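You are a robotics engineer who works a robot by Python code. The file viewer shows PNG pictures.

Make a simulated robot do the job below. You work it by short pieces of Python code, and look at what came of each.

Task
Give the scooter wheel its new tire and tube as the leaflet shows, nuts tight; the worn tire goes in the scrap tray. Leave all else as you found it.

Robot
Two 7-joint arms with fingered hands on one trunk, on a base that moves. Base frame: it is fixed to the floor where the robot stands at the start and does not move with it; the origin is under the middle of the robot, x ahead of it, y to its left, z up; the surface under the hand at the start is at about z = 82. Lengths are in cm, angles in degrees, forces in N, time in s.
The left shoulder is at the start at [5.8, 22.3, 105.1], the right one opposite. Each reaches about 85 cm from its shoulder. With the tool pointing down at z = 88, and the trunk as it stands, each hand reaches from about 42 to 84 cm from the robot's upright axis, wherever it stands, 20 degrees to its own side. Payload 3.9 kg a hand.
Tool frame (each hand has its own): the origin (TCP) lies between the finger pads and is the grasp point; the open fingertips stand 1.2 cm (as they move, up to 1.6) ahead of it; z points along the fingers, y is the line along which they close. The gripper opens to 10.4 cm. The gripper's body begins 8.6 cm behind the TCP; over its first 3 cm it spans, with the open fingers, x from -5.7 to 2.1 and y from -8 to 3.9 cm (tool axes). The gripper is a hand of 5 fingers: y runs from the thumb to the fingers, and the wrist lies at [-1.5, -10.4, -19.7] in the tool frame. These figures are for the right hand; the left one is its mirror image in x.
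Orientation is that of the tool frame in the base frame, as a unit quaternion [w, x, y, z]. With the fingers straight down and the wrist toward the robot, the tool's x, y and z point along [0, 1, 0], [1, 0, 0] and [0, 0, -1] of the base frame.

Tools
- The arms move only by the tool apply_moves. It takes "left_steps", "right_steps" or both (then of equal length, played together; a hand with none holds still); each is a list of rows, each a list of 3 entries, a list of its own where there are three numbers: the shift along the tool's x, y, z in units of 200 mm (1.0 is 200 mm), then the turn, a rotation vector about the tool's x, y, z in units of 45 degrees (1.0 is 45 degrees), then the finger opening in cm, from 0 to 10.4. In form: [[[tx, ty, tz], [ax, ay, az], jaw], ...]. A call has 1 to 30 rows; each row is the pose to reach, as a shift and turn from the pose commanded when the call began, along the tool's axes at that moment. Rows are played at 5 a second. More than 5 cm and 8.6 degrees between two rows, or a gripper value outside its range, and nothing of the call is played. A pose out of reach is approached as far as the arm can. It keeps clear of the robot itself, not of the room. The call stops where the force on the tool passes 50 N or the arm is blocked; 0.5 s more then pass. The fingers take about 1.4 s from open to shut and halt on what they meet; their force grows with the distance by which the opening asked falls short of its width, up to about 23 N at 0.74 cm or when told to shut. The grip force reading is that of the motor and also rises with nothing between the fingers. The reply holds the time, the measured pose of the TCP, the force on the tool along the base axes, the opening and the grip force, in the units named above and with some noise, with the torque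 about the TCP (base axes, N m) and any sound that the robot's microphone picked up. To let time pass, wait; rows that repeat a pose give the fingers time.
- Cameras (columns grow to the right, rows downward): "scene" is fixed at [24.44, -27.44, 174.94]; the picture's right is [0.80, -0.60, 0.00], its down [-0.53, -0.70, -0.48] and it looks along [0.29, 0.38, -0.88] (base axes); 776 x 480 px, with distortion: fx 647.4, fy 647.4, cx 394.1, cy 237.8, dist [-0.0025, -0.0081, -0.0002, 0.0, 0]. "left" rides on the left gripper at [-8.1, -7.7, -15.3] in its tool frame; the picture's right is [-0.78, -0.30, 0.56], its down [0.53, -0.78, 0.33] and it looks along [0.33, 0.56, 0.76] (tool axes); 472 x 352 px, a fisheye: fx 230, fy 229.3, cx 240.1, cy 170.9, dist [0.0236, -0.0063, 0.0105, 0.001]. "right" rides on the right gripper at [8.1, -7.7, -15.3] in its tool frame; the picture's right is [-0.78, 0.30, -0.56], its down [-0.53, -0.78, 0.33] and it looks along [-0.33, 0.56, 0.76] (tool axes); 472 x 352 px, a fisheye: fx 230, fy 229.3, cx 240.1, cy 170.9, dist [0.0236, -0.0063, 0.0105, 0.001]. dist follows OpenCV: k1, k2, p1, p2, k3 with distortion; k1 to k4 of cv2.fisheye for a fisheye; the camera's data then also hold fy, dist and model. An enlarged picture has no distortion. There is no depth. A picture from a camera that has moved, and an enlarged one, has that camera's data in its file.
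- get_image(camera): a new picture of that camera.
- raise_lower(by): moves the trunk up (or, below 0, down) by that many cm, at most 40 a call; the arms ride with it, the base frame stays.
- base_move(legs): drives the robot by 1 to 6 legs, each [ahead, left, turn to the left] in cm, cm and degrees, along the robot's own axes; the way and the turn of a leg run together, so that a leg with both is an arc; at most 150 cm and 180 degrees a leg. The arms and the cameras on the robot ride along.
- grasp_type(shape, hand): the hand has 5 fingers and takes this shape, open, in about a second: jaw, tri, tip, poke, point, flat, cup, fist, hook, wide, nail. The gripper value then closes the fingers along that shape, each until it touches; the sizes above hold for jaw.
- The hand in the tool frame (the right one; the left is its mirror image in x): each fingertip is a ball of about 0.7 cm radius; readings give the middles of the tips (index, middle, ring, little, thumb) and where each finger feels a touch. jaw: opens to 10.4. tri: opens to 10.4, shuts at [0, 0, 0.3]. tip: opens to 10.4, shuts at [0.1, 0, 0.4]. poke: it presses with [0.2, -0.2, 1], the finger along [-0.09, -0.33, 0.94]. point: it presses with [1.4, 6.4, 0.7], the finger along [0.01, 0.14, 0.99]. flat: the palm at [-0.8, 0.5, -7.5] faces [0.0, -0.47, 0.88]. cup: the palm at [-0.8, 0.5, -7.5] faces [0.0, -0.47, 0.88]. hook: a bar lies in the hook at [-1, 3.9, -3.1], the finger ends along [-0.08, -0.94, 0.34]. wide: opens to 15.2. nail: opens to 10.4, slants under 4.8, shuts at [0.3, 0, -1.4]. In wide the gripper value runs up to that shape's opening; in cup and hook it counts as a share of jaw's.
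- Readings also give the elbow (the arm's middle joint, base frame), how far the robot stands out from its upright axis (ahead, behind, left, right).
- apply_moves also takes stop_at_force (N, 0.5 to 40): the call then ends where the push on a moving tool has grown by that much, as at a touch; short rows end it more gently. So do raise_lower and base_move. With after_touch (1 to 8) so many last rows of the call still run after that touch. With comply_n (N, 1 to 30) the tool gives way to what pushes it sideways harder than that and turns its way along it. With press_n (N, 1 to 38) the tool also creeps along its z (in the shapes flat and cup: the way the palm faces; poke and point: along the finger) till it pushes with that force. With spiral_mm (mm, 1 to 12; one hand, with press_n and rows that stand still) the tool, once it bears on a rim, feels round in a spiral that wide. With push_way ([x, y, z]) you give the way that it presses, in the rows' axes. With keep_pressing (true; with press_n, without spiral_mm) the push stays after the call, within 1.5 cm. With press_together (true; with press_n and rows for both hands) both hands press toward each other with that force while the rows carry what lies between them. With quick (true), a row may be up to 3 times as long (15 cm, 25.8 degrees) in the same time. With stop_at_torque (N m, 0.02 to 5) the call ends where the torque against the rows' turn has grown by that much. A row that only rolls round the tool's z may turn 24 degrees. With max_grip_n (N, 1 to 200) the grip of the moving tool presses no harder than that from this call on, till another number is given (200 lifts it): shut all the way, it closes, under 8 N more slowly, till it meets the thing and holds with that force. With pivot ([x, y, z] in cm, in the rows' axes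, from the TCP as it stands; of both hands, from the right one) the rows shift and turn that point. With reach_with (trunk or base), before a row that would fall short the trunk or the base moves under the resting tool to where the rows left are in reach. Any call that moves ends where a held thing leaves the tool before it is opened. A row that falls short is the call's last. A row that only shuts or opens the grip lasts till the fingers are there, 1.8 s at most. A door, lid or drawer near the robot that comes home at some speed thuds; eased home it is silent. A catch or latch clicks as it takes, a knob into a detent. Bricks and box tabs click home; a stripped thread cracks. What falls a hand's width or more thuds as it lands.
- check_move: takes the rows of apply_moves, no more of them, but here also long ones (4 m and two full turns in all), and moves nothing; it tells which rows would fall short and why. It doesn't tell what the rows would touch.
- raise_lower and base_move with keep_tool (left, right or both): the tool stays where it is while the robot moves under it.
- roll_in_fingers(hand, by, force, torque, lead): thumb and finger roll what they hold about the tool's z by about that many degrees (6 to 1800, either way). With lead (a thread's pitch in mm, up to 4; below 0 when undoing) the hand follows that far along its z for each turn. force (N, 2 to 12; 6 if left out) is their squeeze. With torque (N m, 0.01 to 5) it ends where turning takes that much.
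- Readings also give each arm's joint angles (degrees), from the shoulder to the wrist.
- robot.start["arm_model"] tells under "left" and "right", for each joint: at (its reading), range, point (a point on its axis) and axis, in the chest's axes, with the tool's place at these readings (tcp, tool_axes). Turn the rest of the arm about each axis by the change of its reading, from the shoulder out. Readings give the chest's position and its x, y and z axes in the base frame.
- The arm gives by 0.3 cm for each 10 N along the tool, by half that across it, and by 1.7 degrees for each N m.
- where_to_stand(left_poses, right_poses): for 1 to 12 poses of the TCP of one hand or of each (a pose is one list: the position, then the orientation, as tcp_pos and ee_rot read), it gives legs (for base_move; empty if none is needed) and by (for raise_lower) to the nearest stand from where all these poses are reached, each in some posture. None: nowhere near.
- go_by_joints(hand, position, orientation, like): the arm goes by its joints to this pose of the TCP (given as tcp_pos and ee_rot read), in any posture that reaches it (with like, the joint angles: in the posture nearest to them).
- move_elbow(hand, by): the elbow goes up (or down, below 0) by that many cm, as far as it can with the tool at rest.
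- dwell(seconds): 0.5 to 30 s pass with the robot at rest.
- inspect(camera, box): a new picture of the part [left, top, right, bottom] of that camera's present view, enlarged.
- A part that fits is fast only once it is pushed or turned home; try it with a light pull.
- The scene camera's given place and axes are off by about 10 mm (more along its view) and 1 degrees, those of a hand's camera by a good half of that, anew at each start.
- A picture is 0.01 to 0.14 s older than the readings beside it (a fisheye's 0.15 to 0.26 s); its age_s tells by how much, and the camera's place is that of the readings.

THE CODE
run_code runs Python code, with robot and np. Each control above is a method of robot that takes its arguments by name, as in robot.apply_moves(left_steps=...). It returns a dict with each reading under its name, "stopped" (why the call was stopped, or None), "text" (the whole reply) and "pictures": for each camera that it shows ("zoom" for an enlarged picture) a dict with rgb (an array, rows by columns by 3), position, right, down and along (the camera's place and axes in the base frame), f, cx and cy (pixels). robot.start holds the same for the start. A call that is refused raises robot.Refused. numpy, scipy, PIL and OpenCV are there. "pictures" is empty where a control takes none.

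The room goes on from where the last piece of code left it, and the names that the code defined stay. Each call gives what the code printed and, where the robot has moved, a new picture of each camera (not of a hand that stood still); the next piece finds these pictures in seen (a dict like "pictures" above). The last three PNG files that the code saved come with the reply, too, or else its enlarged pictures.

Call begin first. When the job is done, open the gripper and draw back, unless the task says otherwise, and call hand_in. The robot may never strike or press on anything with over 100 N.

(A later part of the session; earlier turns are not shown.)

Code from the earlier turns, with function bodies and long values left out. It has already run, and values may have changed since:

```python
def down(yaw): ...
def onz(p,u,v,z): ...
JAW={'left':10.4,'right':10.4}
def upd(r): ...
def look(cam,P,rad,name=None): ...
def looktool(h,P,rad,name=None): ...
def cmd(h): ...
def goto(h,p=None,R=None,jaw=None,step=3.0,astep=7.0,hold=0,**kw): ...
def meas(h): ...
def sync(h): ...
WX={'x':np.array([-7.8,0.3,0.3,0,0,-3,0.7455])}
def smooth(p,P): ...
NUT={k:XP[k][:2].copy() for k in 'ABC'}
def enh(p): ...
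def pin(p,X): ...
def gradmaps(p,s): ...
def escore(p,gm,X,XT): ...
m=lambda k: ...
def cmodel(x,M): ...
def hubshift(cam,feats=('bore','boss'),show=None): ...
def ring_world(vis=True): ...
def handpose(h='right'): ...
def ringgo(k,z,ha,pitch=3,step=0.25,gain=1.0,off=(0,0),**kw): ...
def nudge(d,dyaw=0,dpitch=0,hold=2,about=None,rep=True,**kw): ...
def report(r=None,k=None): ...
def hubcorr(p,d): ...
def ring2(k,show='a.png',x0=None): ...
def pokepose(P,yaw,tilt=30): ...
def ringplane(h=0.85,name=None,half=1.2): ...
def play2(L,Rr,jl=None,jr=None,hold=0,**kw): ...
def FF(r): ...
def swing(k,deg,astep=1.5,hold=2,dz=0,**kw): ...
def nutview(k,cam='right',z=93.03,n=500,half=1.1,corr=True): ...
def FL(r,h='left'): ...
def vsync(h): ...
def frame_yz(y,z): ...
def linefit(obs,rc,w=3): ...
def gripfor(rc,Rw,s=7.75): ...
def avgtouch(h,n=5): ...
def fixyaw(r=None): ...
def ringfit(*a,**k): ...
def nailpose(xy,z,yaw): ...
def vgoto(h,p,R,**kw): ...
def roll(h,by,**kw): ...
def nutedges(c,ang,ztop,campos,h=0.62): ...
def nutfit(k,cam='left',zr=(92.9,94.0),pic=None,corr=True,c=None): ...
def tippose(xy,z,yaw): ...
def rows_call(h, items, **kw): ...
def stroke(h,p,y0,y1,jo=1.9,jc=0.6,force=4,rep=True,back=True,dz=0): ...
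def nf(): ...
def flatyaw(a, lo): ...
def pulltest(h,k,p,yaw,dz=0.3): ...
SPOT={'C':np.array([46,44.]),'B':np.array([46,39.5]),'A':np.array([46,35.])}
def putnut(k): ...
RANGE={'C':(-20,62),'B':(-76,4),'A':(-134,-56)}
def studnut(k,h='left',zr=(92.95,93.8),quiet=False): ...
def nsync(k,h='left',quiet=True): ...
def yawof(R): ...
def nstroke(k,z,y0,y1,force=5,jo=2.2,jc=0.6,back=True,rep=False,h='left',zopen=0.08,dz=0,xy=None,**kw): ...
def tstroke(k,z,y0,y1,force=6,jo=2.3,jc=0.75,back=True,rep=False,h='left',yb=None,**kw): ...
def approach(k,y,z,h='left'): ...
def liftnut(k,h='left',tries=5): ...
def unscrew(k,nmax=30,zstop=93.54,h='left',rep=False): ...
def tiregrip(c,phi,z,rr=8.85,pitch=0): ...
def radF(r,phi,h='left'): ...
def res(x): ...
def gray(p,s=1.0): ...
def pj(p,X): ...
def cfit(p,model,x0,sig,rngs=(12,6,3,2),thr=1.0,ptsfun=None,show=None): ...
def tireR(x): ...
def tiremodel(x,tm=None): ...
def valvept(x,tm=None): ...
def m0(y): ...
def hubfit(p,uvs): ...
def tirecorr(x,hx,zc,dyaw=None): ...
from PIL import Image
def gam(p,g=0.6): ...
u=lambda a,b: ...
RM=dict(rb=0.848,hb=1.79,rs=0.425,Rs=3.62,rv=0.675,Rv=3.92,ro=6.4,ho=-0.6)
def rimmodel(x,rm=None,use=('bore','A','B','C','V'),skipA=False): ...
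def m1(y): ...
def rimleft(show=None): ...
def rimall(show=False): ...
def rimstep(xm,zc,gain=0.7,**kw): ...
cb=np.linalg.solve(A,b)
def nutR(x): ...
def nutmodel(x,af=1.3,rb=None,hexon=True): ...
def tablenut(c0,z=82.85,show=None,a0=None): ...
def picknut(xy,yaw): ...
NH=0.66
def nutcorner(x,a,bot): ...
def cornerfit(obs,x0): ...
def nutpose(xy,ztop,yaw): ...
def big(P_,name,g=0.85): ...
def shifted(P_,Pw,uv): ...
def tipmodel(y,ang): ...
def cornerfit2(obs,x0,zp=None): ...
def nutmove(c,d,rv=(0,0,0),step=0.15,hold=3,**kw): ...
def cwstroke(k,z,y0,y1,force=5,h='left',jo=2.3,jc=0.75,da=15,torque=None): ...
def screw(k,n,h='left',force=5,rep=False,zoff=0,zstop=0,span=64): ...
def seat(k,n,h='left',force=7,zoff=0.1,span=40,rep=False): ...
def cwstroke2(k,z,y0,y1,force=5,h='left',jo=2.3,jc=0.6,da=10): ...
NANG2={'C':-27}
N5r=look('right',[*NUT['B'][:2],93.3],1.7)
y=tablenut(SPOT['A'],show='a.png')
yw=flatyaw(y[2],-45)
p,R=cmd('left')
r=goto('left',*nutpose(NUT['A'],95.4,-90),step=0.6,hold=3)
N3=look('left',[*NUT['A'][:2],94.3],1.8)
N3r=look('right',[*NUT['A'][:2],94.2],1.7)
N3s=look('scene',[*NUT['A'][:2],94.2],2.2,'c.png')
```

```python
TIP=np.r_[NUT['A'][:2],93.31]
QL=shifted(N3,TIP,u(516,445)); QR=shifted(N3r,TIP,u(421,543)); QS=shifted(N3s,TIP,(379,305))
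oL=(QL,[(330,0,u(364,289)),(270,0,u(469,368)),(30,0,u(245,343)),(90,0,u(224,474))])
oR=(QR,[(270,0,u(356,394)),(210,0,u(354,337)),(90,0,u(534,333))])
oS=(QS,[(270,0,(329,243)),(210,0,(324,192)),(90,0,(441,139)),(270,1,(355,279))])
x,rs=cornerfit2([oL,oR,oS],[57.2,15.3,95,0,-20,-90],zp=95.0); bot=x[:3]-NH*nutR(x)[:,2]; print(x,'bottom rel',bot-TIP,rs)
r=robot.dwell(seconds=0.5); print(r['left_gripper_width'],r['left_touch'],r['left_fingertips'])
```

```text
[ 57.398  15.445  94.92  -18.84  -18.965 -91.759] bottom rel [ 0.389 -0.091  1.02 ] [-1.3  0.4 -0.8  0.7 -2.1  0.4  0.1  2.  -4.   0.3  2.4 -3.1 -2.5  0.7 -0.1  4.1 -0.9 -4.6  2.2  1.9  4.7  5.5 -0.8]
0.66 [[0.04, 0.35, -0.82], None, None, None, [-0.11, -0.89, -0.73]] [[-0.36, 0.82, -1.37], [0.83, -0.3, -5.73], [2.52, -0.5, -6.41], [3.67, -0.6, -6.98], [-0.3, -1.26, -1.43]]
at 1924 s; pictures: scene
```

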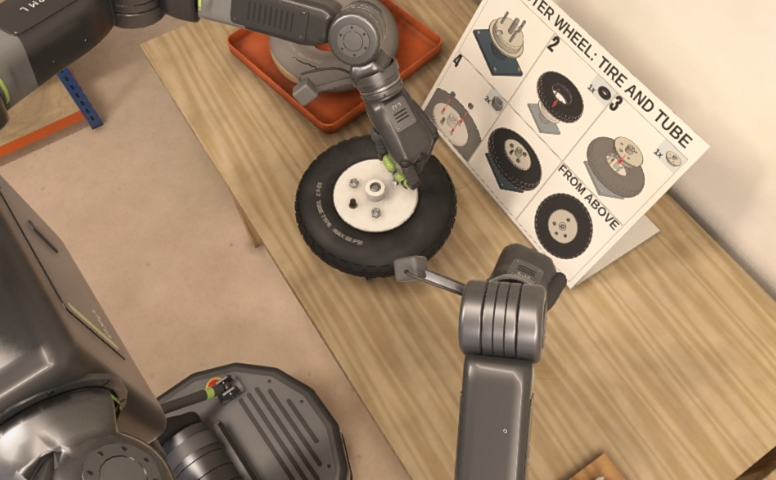

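```python
pm,Rm=meas('left'); NIH2=Rm.T@(x[:3]-0.33*nutR(x)[:,2]-pm); print(NIH2)
PARK=np.array([57.2,18.75])
def npose2(xy,z,yaw): 
    R=down(yaw); return np.array([xy[0],xy[1],z])-R@NIH2, R
r=goto('left',*npose2(PARK,94.7,-62),step=0.4,astep=3,hold=1)
print(r['left_gripper_width'],r['left_touch'])
r=goto('left',*npose2(PARK,93.5,-62),step=0.2,hold=1)
r=goto('left',*npose2(PARK,92.6,-62),step=0.06,hold=2,stop_at_force=2.0)
print(r['left_tcp_pos'],r['left_gripper_width'],r['left_touch'],r['stopped'])
N5=look('left',[*PARK,93],2.0); big(N5,'a.png')
N5r=look('right',[*PARK,93],2.5); big(N5r,'b.png')
N5s=look('scene',[*PARK,93],3,'c.png')
```

```text
[-0.049 -0.207 -0.621]
0.57 [[-0.04, 0.39, -0.81], None, None, None, [0.11, -0.86, -0.66]]
[57.29, 18.61, 92.12] 0.69 [[0.04, 0.34, -0.91], None, None, None, [0.01, -0.93, -0.87]] stopped in row 13 (left hand): the force on the tool changed by as much as was asked; the commanded pose now lies on the row's line, as far along as the tool got
at 1932 s; pictures: scene, left, a.png, b.png, c.png
```

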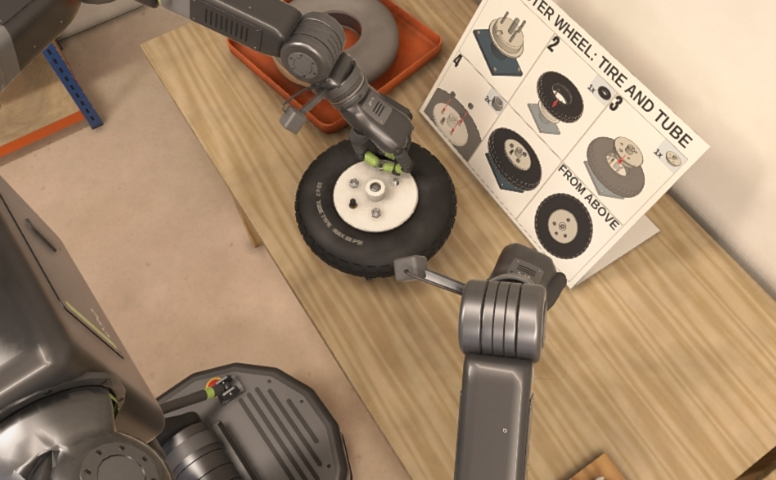

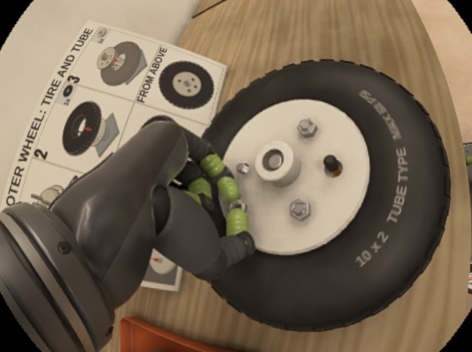

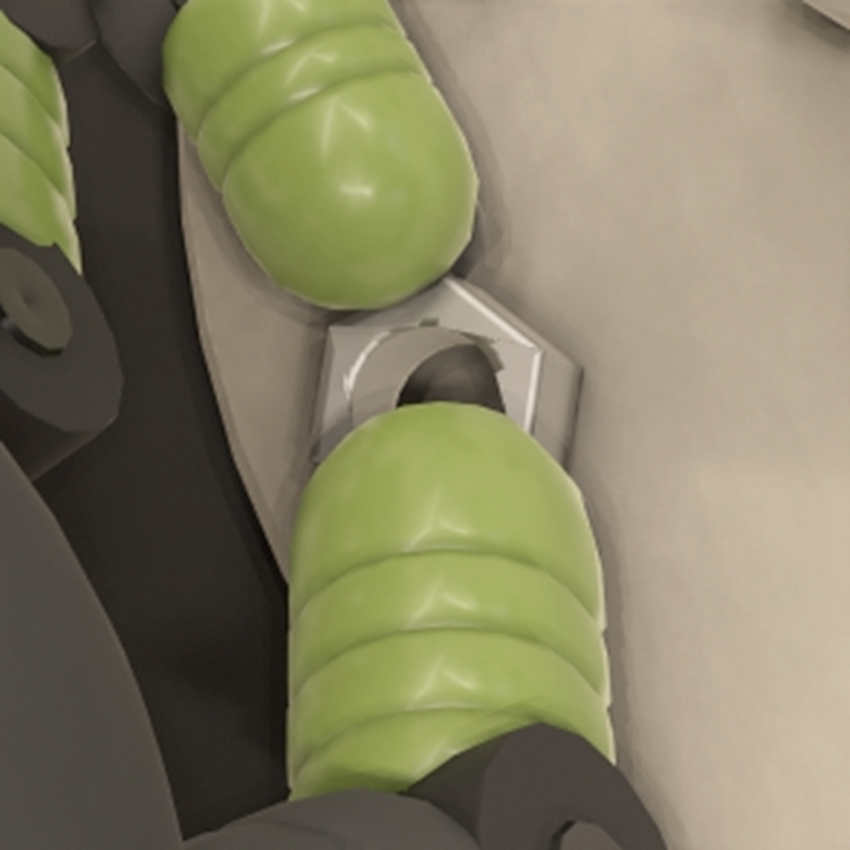

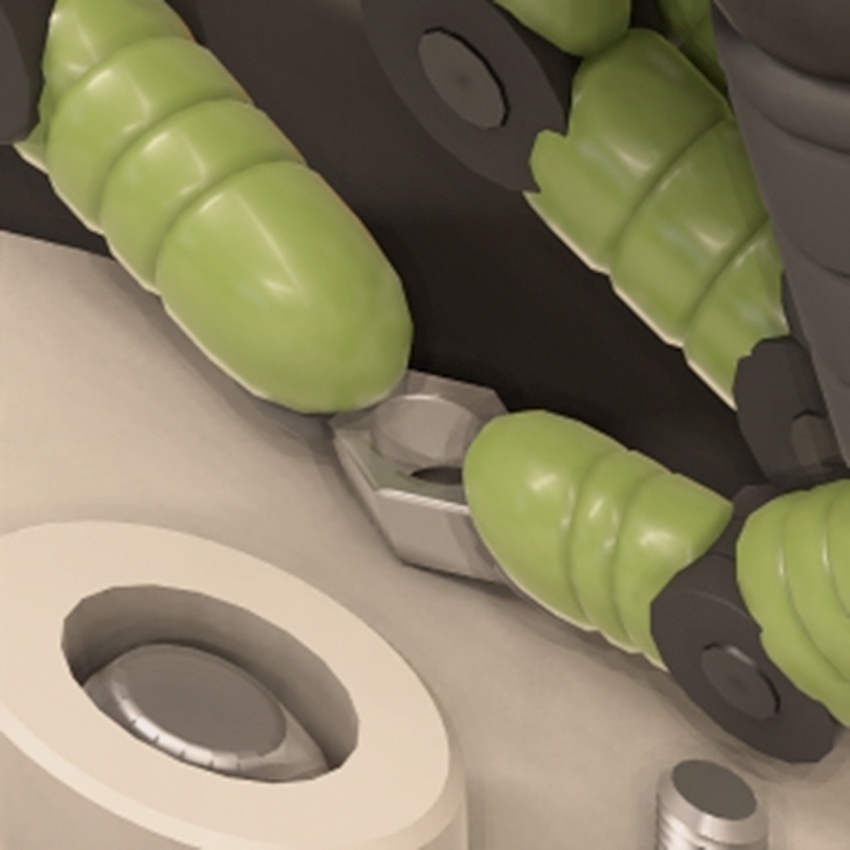

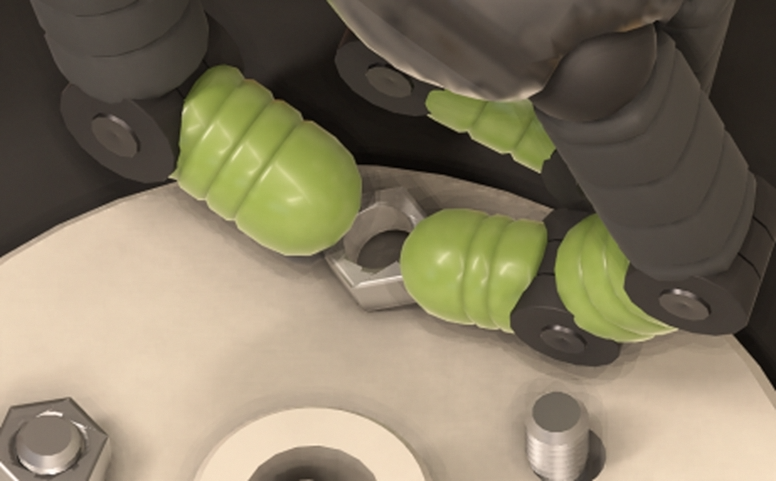

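```python
p,R=cmd('left')
r=rows_call('left',[(p,R,j) for j in (1.0,1.3,1.6,1.9,2.3,2.3)])
r=goto('left',p+[0,0,1.0],R,step=0.3,hold=3)
y=tablenut(PARK,z=93.13,show='a.png')
N5s=look('scene',[*PARK,93],3,'c.png')
```

```text
table nut [57.254 18.799 13.853] e 1.02 40
at 1936 s; pictures: scene, left, a.png, c.png
```

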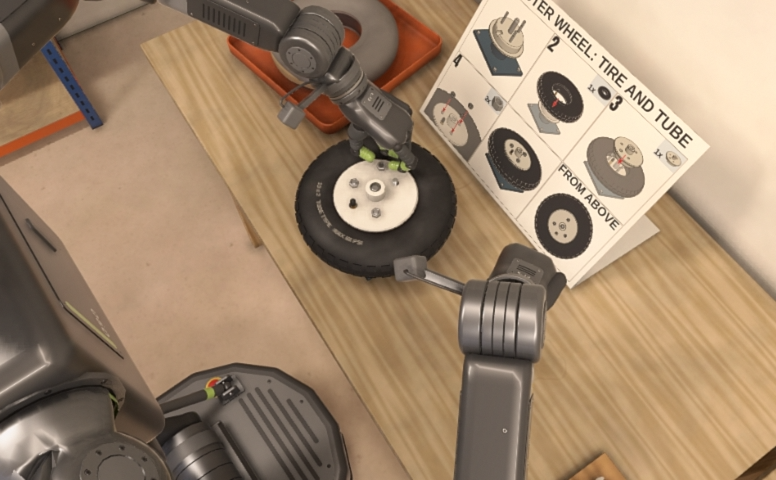

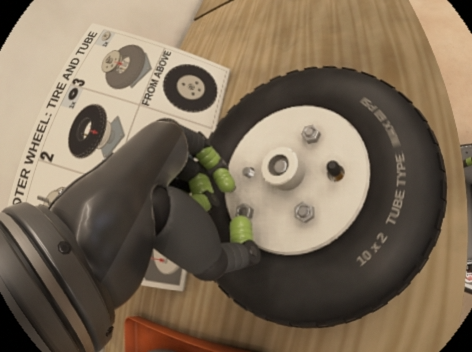

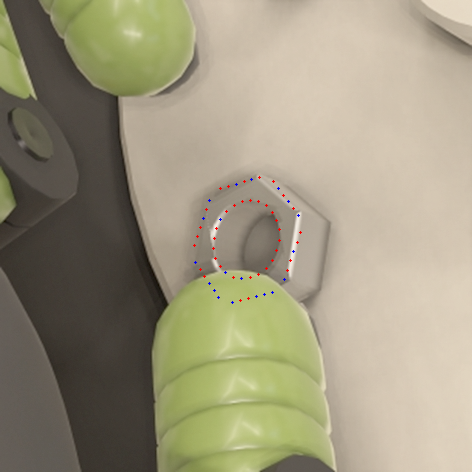

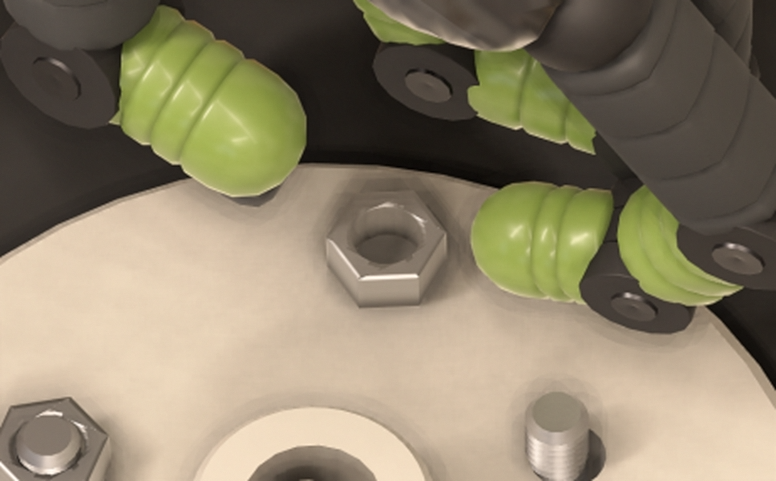

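```python
QS=shifted(N5s,TIP,(557,412)); print(QS['position']-N5s['position'])
C_=np.array([onz(QS,*q,93.13) for q in ((327,247),(357,279),(419,277),(446,235),(414,192),(354,195))]); c=C_.mean(0)
ang=np.degrees(np.arctan2((C_-c)[:,1],(C_-c)[:,0]))%60; print(c,np.linalg.norm(C_-c,axis=1),ang)
yw=flatyaw(ang.mean(),-90); print(yw)
r=goto('left',*nailpose(c[:2],94.2,yw),jaw=2.3,step=0.3,hold=3)
NN=look('left',[*c[:2],93.3],5); 
xx,e,n,N_=cfit(NN,lambda xx:rimmodel(xx,use=('bore',)),np.r_[cb[:2],cb[2]-RM['hb'],0,0,175.6],[1,1,0.01,0.01,0.01,0.01],rngs=(10,4,2)); sh=xx[:2]-cb[:2]; print('apparent shift',sh,e,n)
pm=meas('left')[0]; pc=cmd('left')[0]; true=pm-np.r_[sh,0]; print(pm,pc,true)
off=pc[:2]-true[:2]
r=goto('left',*nailpose(c[:2]+off,93.45,yw),step=0.3,hold=2)
NN=looktool('left',[-0.27,0,-1.0],2.0); big(NN,'a.png')
N5s=look('scene',[*PARK,93],3,'c.png')
```

```text
[0.014 0.037 0.02 ]
[57.186 18.782 93.13 ] [0.75  0.719 0.725 0.747 0.766 0.761] [33.468 22.695 27.292 25.167 25.973 24.973]
-63.40542087111919
apparent shift [-0.096 -0.1  ] 0.22824548085202395 24
[57.417 18.864 92.969] [57.428 18.903 92.77 ] [57.514 18.964 92.969]
at 1938 s; pictures: scene, left, a.png, c.png
```

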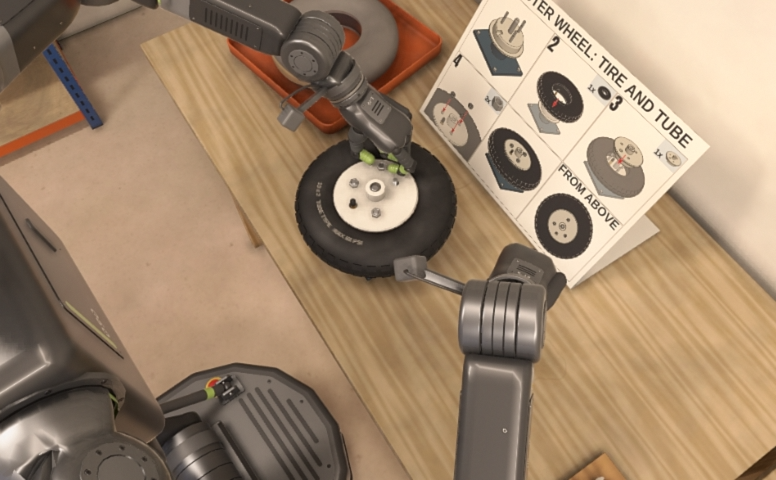

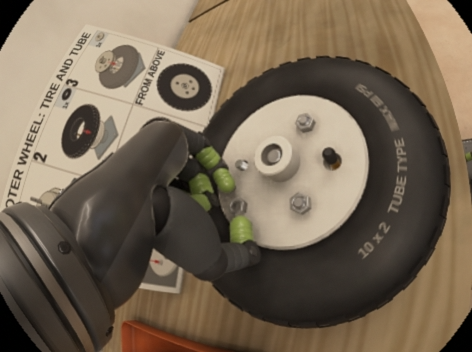

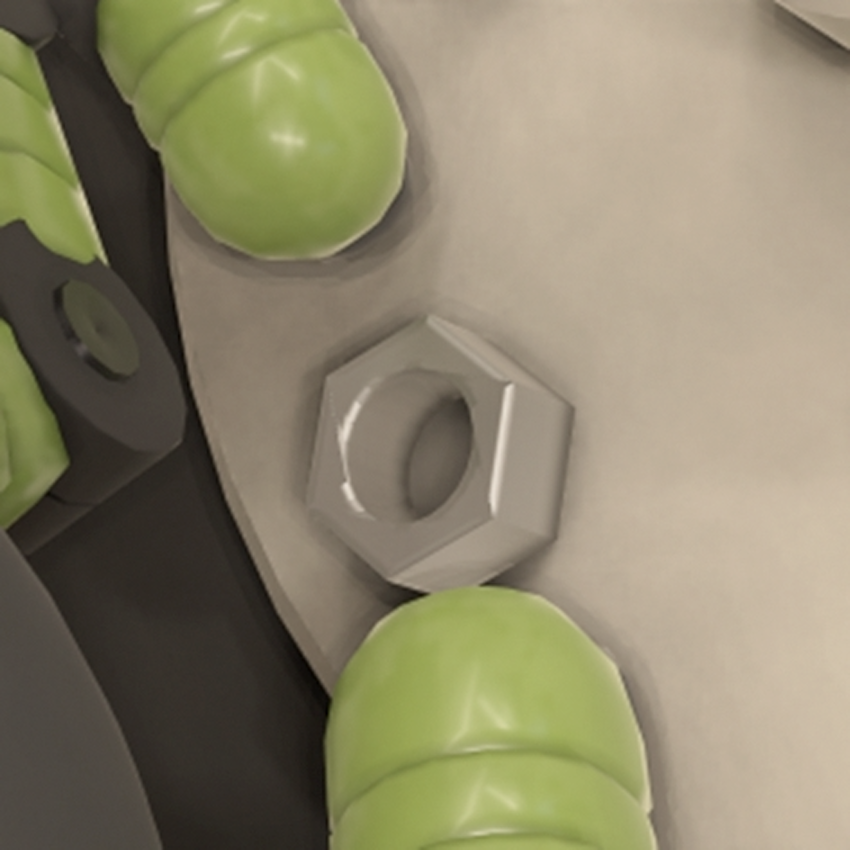

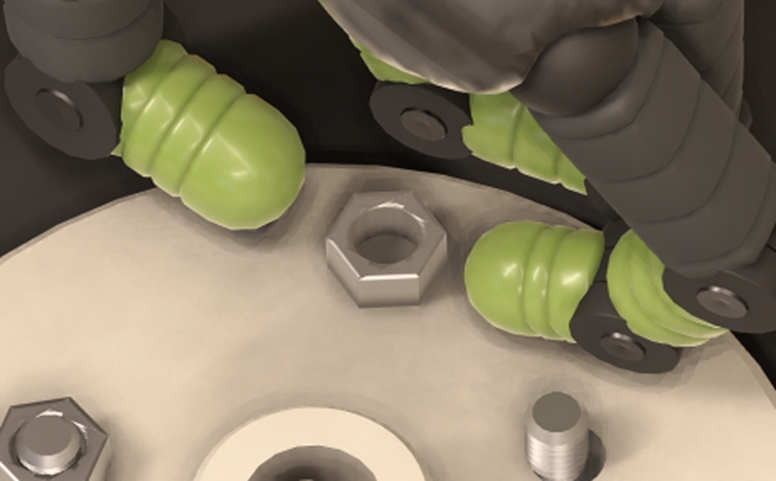

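```python
r=robot.apply_moves(left_steps=[[[0,0,0],[0,0,0],2.3]]*6,press_n=3); upd(r); print('pressed',r['left_tcp_pos'],r.get('left_mean force'),r.get('left_touch'))
r=robot.apply_moves(left_steps=[[[0,0,0],[0,0,0],0]]*4,press_n=3,max_grip_n=5); upd(r); JAW['left']=0
print('shut',r['left_tcp_pos'],r.get('left_mean force'),r['left_gripper_width'],r.get('left_touch'))
sync('left'); p,R=cmd('left')
r=goto('left',p+[0,0,2.4],down(yw),step=0.8,hold=1)
print('lifted',r['left_tcp_pos'],r['left_gripper_width'],r['left_gripper_force'],r.get('left_touch'))
r=goto('left',*nutpose(NUT['A'],95.3,-72),step=0.7,astep=3,hold=3)
print(r['left_tcp_pos'],cmd('left')[0],r['left_gripper_width'],r['left_gripper_force'],r.get('left_touch'))
N3=look('left',[*NUT['A'][:2],94.3],1.8); big(N3,'a.png')
N3r=look('right',[*NUT['A'][:2],94.2],1.7); big(N3r,'b.png')
N3s=look('scene',[*NUT['A'][:2],94.2],2.2,'c.png')
```

```text
pressed [57.42, 18.87, 91.8] [0.22, -0.14, 1.26] [[-0.65, 1.47, -0.69], None, None, None, [-0.16, -1.87, -0.7]]
shut [57.41, 18.91, 91.77] [0.36, -0.3, 2.93] 1.04 [[-0.42, 0.89, -0.96], None, None, None, [-0.16, -0.78, -1.33]]
lifted [57.35, 18.88, 93.88] 0.83 4.4 [[-0.21, 0.55, -1.16], None, None, None, [-0.21, -0.71, -1.14]]
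[57.51, 15.27, 93.74] [57.55  15.182 94.02 ] 0.83 5.1 [[-0.25, 0.49, -1.13], None, None, None, [-0.19, -0.85, -1.18]]
at 1944 s; pictures: scene, left, a.png, b.png, c.png
```

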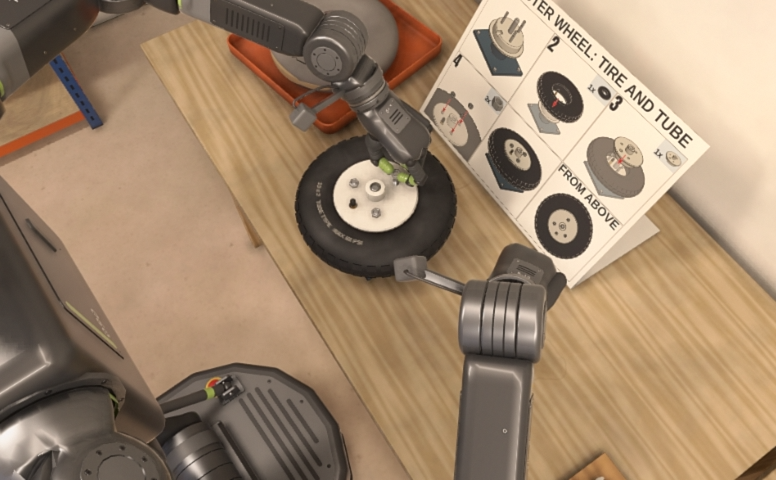

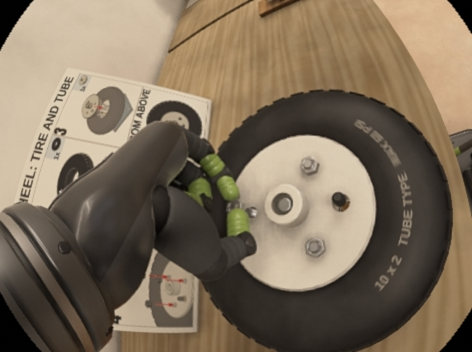

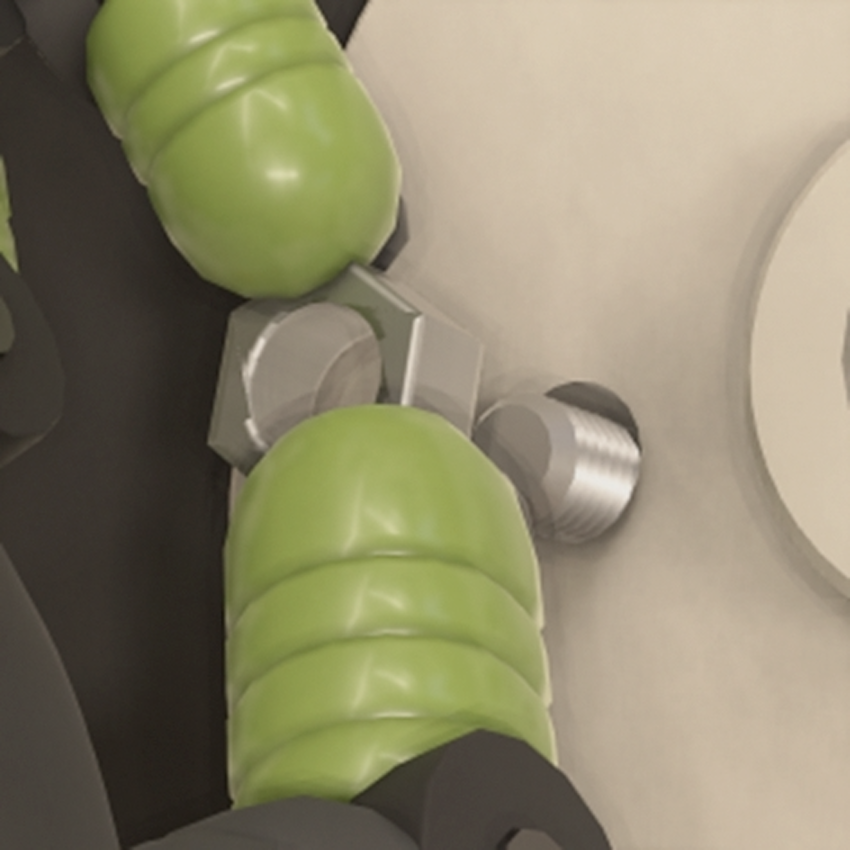

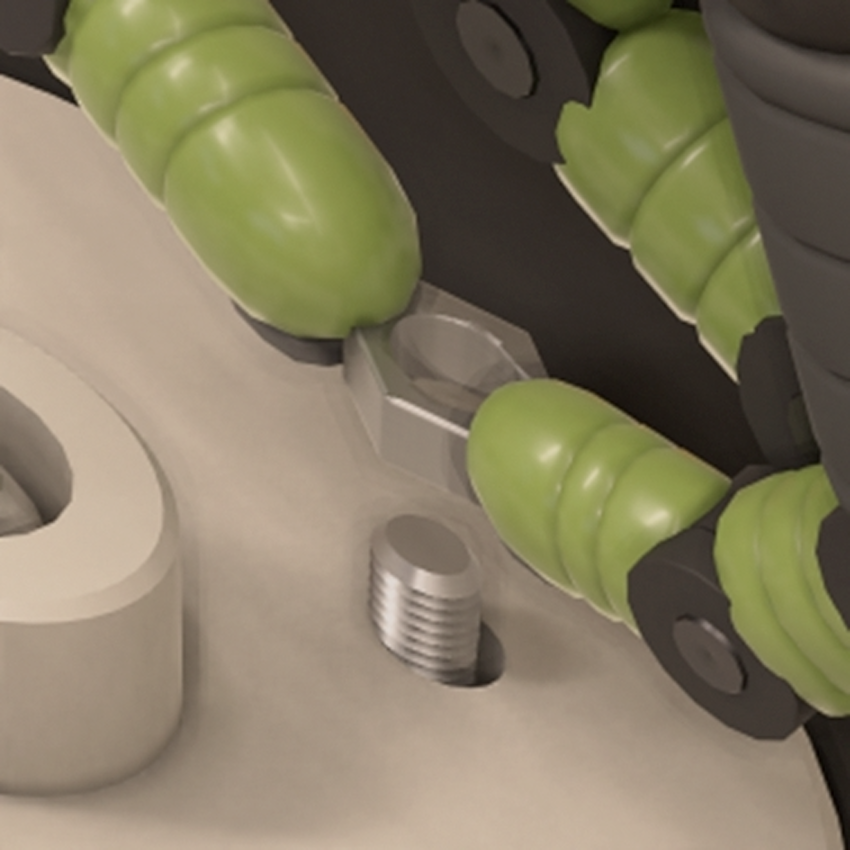

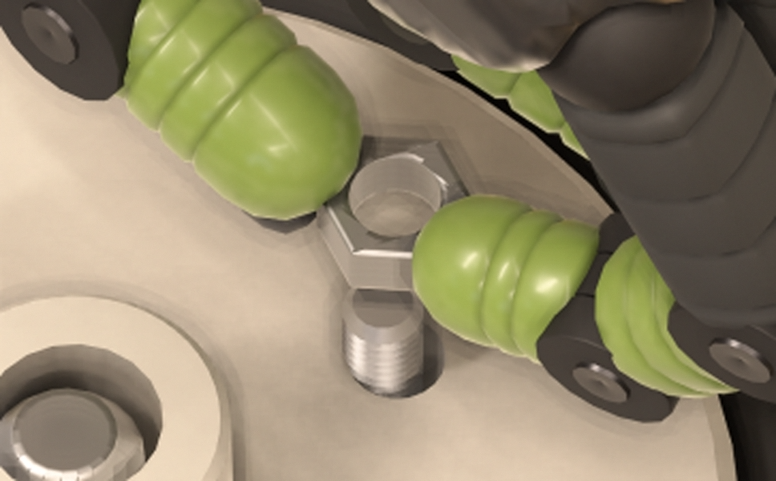

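```python
QL=shifted(N3,TIP,u(511,452)); QR=shifted(N3r,TIP,u(424,544)); QS=shifted(N3s,TIP,(379,305))
oL=(QL,[(330,0,u(354,264)),(270,0,u(420,316)),(30,0,u(231,311)),(90,0,u(206,444)),(270,1,u(485,345))])
oR=(QR,[(270,0,u(387,397)),(270,1,u(377,458)),(90,0,u(531,336)),(150,0,u(424,279))])
oS=(QS,[(270,0,(353,254)),(270,1,(352,288)),(210,0,(325,202)),(90,0,(438,142)),(150,0,(364,139))])
x,rs=cornerfit2([oL,oR,oS],[57.2,15.3,95,0,0,-72],zp=95.0); bot=x[:3]-NH*nutR(x)[:,2]; print(x,'bottom rel',bot-TIP,rs)
```

```text
[ 57.359  15.224  95.117   6.752  -0.598 -71.611] bottom rel [ 0.147 -0.025  1.151] [-8.4 -7.1  0.  -0.7  2.4  2.1  0.7 -1.   0.2  4.6 -0.8  2.1  1.5  3.1 -0.1  1.  -1.6 -0.1 -0.   2.  -3.   0.5 -5.7 -9.1  2.6  1.9 -0.9 -2.3  1.2]
at 1944 s; pictures: none, as the robot has not moved
```

```python
d=TIP+[0,0,0.42]-bot
r=nutmove(bot,d,(-5.0,0.4,0))
N4=look('left',[*NUT['A'][:2],93.8],1.8); big(N4,'a.png')
N4r=look('right',[*NUT['A'][:2],93.7],1.7); big(N4r,'b.png')
N4s=look('scene',[*NUT['A'][:2],94.2],2.2,'c.png')
```

```text
[57.38, 15.18, 93.04] [-0.07, -0.4, -0.02] 0.9 [[-0.07, 0.51, -1.02], None, None, None, [-0.14, -0.84, -1.35]] None
at 1946 s; pictures: scene, left, a.png, b.png, c.png
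```

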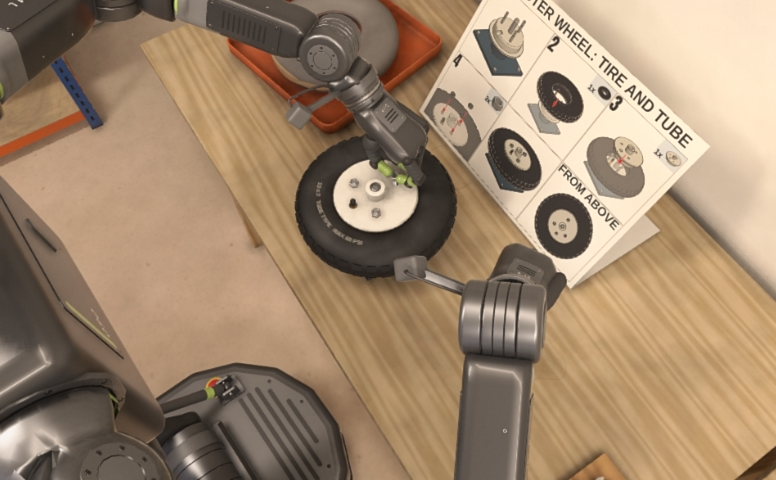

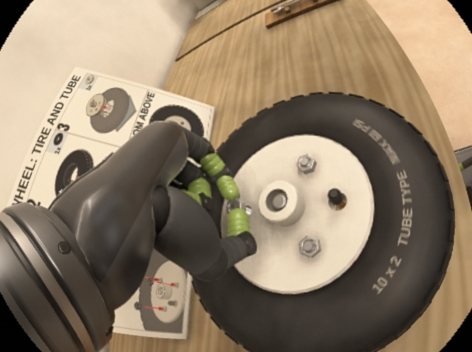

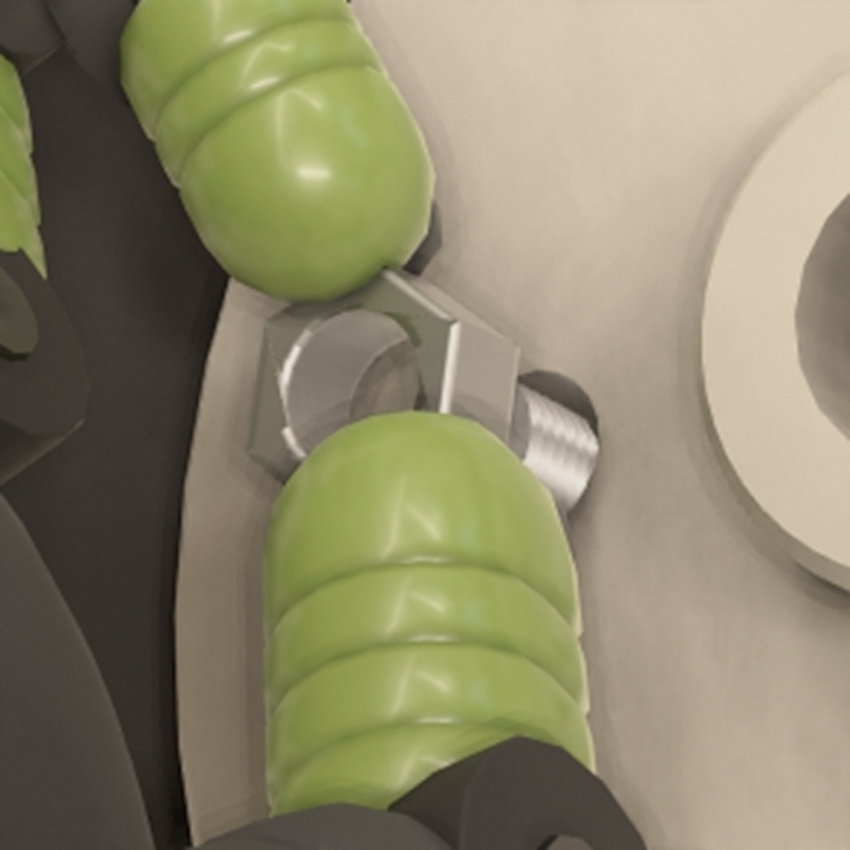

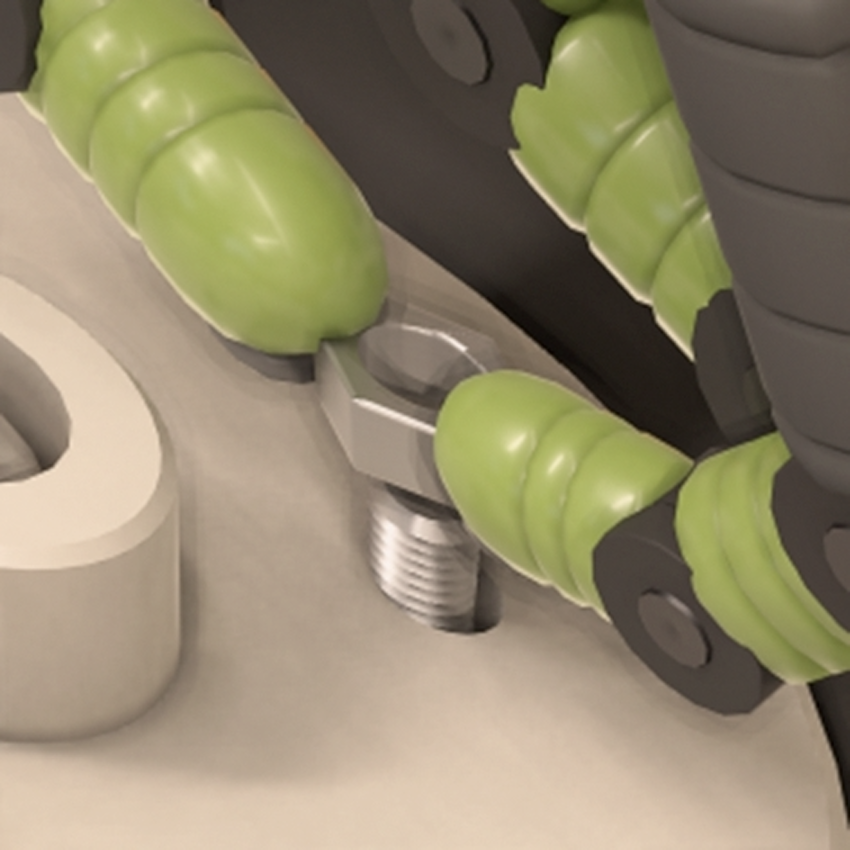

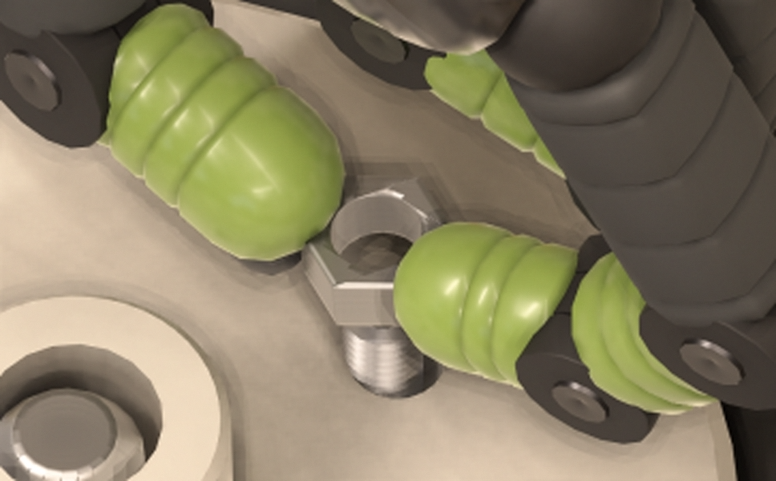

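```python
QL4=shifted(N4,onz(QL,*u(580,381),92.47),u(541,371)); QR4=shifted(N4r,onz(QR,*u(470,686),92.47),u(466,632)); QS4=shifted(N4s,TIP,(379,305))
oL=(QL4,[(270,0,u(456,320)),(30,0,u(267,320)),(90,0,u(247,452)),(270,1,u(521,346))])
oR=(QR4,[(270,0,u(355,402)),(270,1,u(356,468)),(90,0,u(495,343))])
oS=(QS4,[(270,0,(334,287)),(270,1,(337,324)),(210,0,(306,240)),(90,0,(418,177))])
x,rs=cornerfit2([oL,oR,oS],[57.2,15.3,94.4,0,0,-72],zp=94.4); bot=x[:3]-NH*nutR(x)[:,2]; print(x,'bottom rel',bot-TIP,rs)
d=TIP-bot
if np.hypot(*d[:2])<0.2:
    r=nutmove(bot,np.r_[d[:2],d[2]+0.15],(-x[3]*0.4,-x[4]*0.4,0),hold=2)
    r=nutmove(bot,np.r_[0,0,-0.7],step=0.06,hold=2,stop_at_force=2.0)
    r=robot.dwell(seconds=0.6); print(r['left_mean force'])
    N5=look('left',[*NUT['A'][:2],93.4],1.8); big(N5,'a.png')
    N5r=look('right',[*NUT['A'][:2],93.3],1.7); big(N5r,'b.png')
```

```text
[ 57.253  15.382  94.421  -1.447  -0.416 -70.515] bottom rel [0.038 0.038 0.451] [-2.1 -1.2 -2.   1.  -2.7  0.1 -2.1  2.2 -0.2 -1.4 -1.6  3.5 -1.1 -0.7  1.6  3.   0.5  4.8 -5.3 -6.6  2.2  4.   0.2]
[57.42, 15.07, 92.77] [0.29, 0.35, -0.38] 0.9 [[-0.15, 0.46, -0.99], None, None, None, [-0.22, -0.78, -1.34]] None
[57.39, 15.15, 92.41] [-0.9, 0.9, 0.5] 0.93 [[-0.12, 0.46, -1.07], None, None, None, [-0.05, -0.77, -1.05]] stopped in row 10 (left hand): the force on the tool changed by as much as was asked; the commanded pose now lies on the row's line, as far along as the tool got
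[-0.54, -0.01, 0.43]
at 1950 s; pictures: scene, left, a.png, b.png
```

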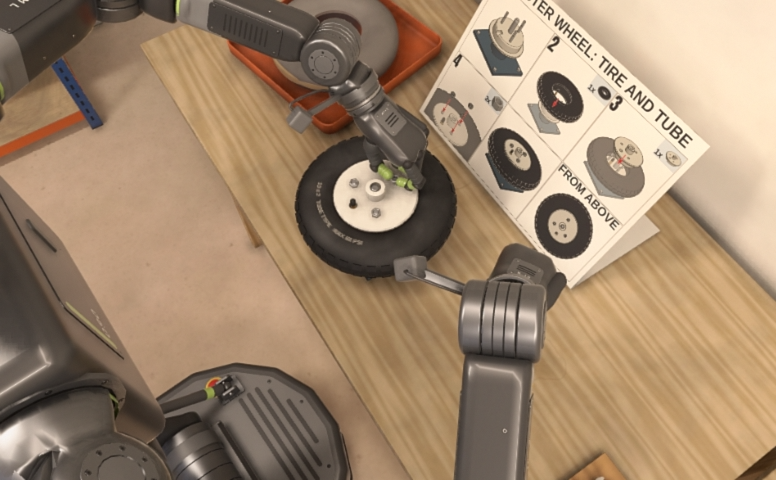

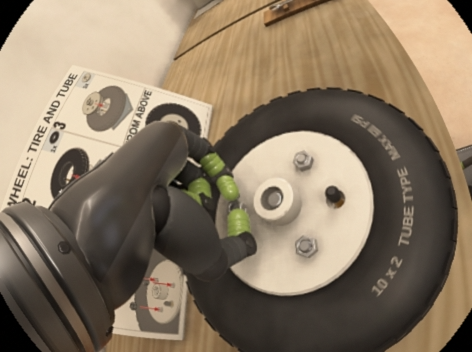

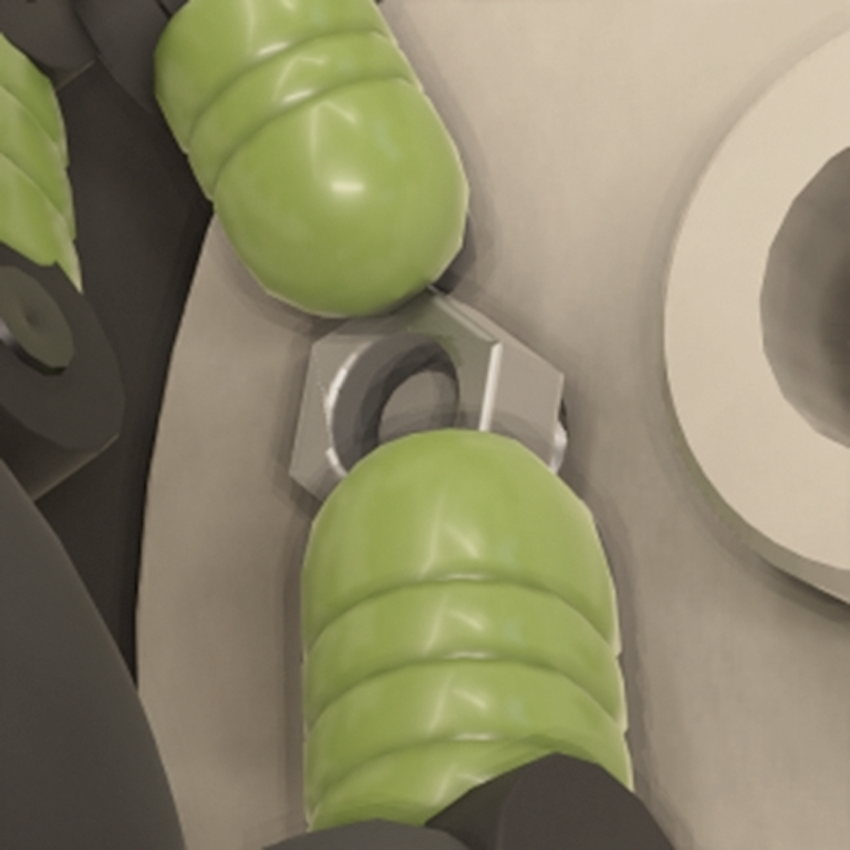

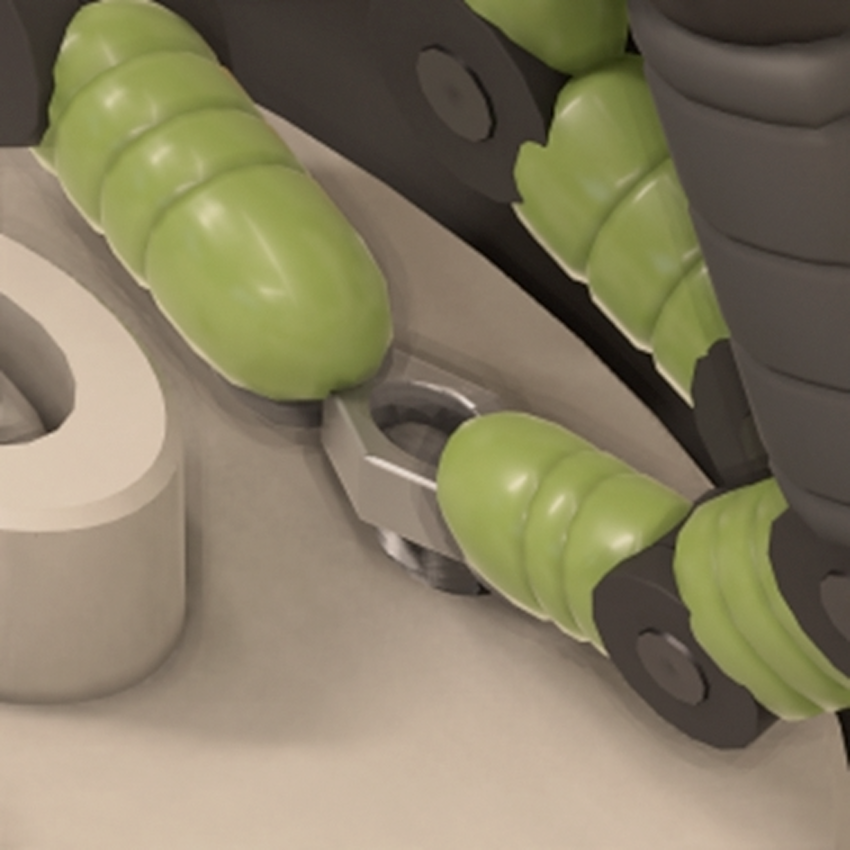

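```python
p,R=cmd('left')
r=goto('left',p+[0,0,0.05],R,jaw=2.0,hold=3)
r=goto('left',p+[0,0,4],R,step=0.8,hold=1)
r=goto('left',np.r_[NUT['A'][:2],99],down(-85))
r=robot.grasp_type(shape='tip',hand='left'); upd(r); sync('left')
r=goto('left',np.r_[NUT['A'][:2],97],down(-85),jaw=2.3,hold=2)
r=approach('A',-85,94.1)
print(nsync('A',quiet=False)[:2],RANGE)
o=screw('A',6,rep=True,zoff=0.05)
Image.fromarray(np.array(WX['nutim'])).save('a.png')
N5r=look('right',[*NUT['A'][:2],93.3],1.7); big(N5r,'b.png')
```

```text
z 94.15 yaw -85.0 w 2.60 gf 0.1 F [0.5, -0.1, 0.2] T [-0.03, 0.02, 0.04] None  []
  nut A angle 21 ztop 93.55 scores 0.61 0.68 shift [-0.015  0.049]
(np.float64(21.0), np.float64(93.54999999999988)) {'C': (-10, 60), 'B': (-76, 4), 'A': (-134, -56)}
A a 21 zt 93.55  -69->-133 (1.53, 5.6, [-0.9, -2.4, 0.1], 0.03, [[-0.14, 0.65, 0.3], None, None, None, [-0.02, -0.54, 0.2]], None, [])
A a 24 zt 93.53  -66->-130 (1.2, 5.2, [1.8, -1.0, 0.5], 0.02, [[-0.07, 0.73, 0.26], None, None, None, [0.0, -0.56, 0.32]], None, [])
A a 21 zt 93.53  -69->-133 (1.48, 5.0, [1.4, -2.0, -0.3], 0.02, [[-0.12, 0.75, 0.32], None, None, None, [0.1, -0.6, 0.11]], None, [])
A a 21 zt 93.51  -69->-133 (1.1, 5.5, [1.0, -1.1, 0.0], 0.02, [[-0.07, 0.75, 0.42], None, None, None, [0.01, -0.62, 0.26]], None, [])
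A a 21 zt 93.53  -69->-133 (0.89, 4.6, [-0.2, -1.8, 1.7], 0.0, [[-0.14, 0.79, 0.56], None, None, None, [-0.09, -0.78, 0.37]], None, [])
A a 21 zt 93.49  -69->-133 (1.03, 3.8, [-0.6, -2.3, 0.2], 0.03, [[-0.12, 0.63, 0.34], None, None, None, [0.08, -0.69, 0.3]], None, [])
now a 18 zt 93.49
at 2000 s; pictures: scene, left, a.png, b.png
```

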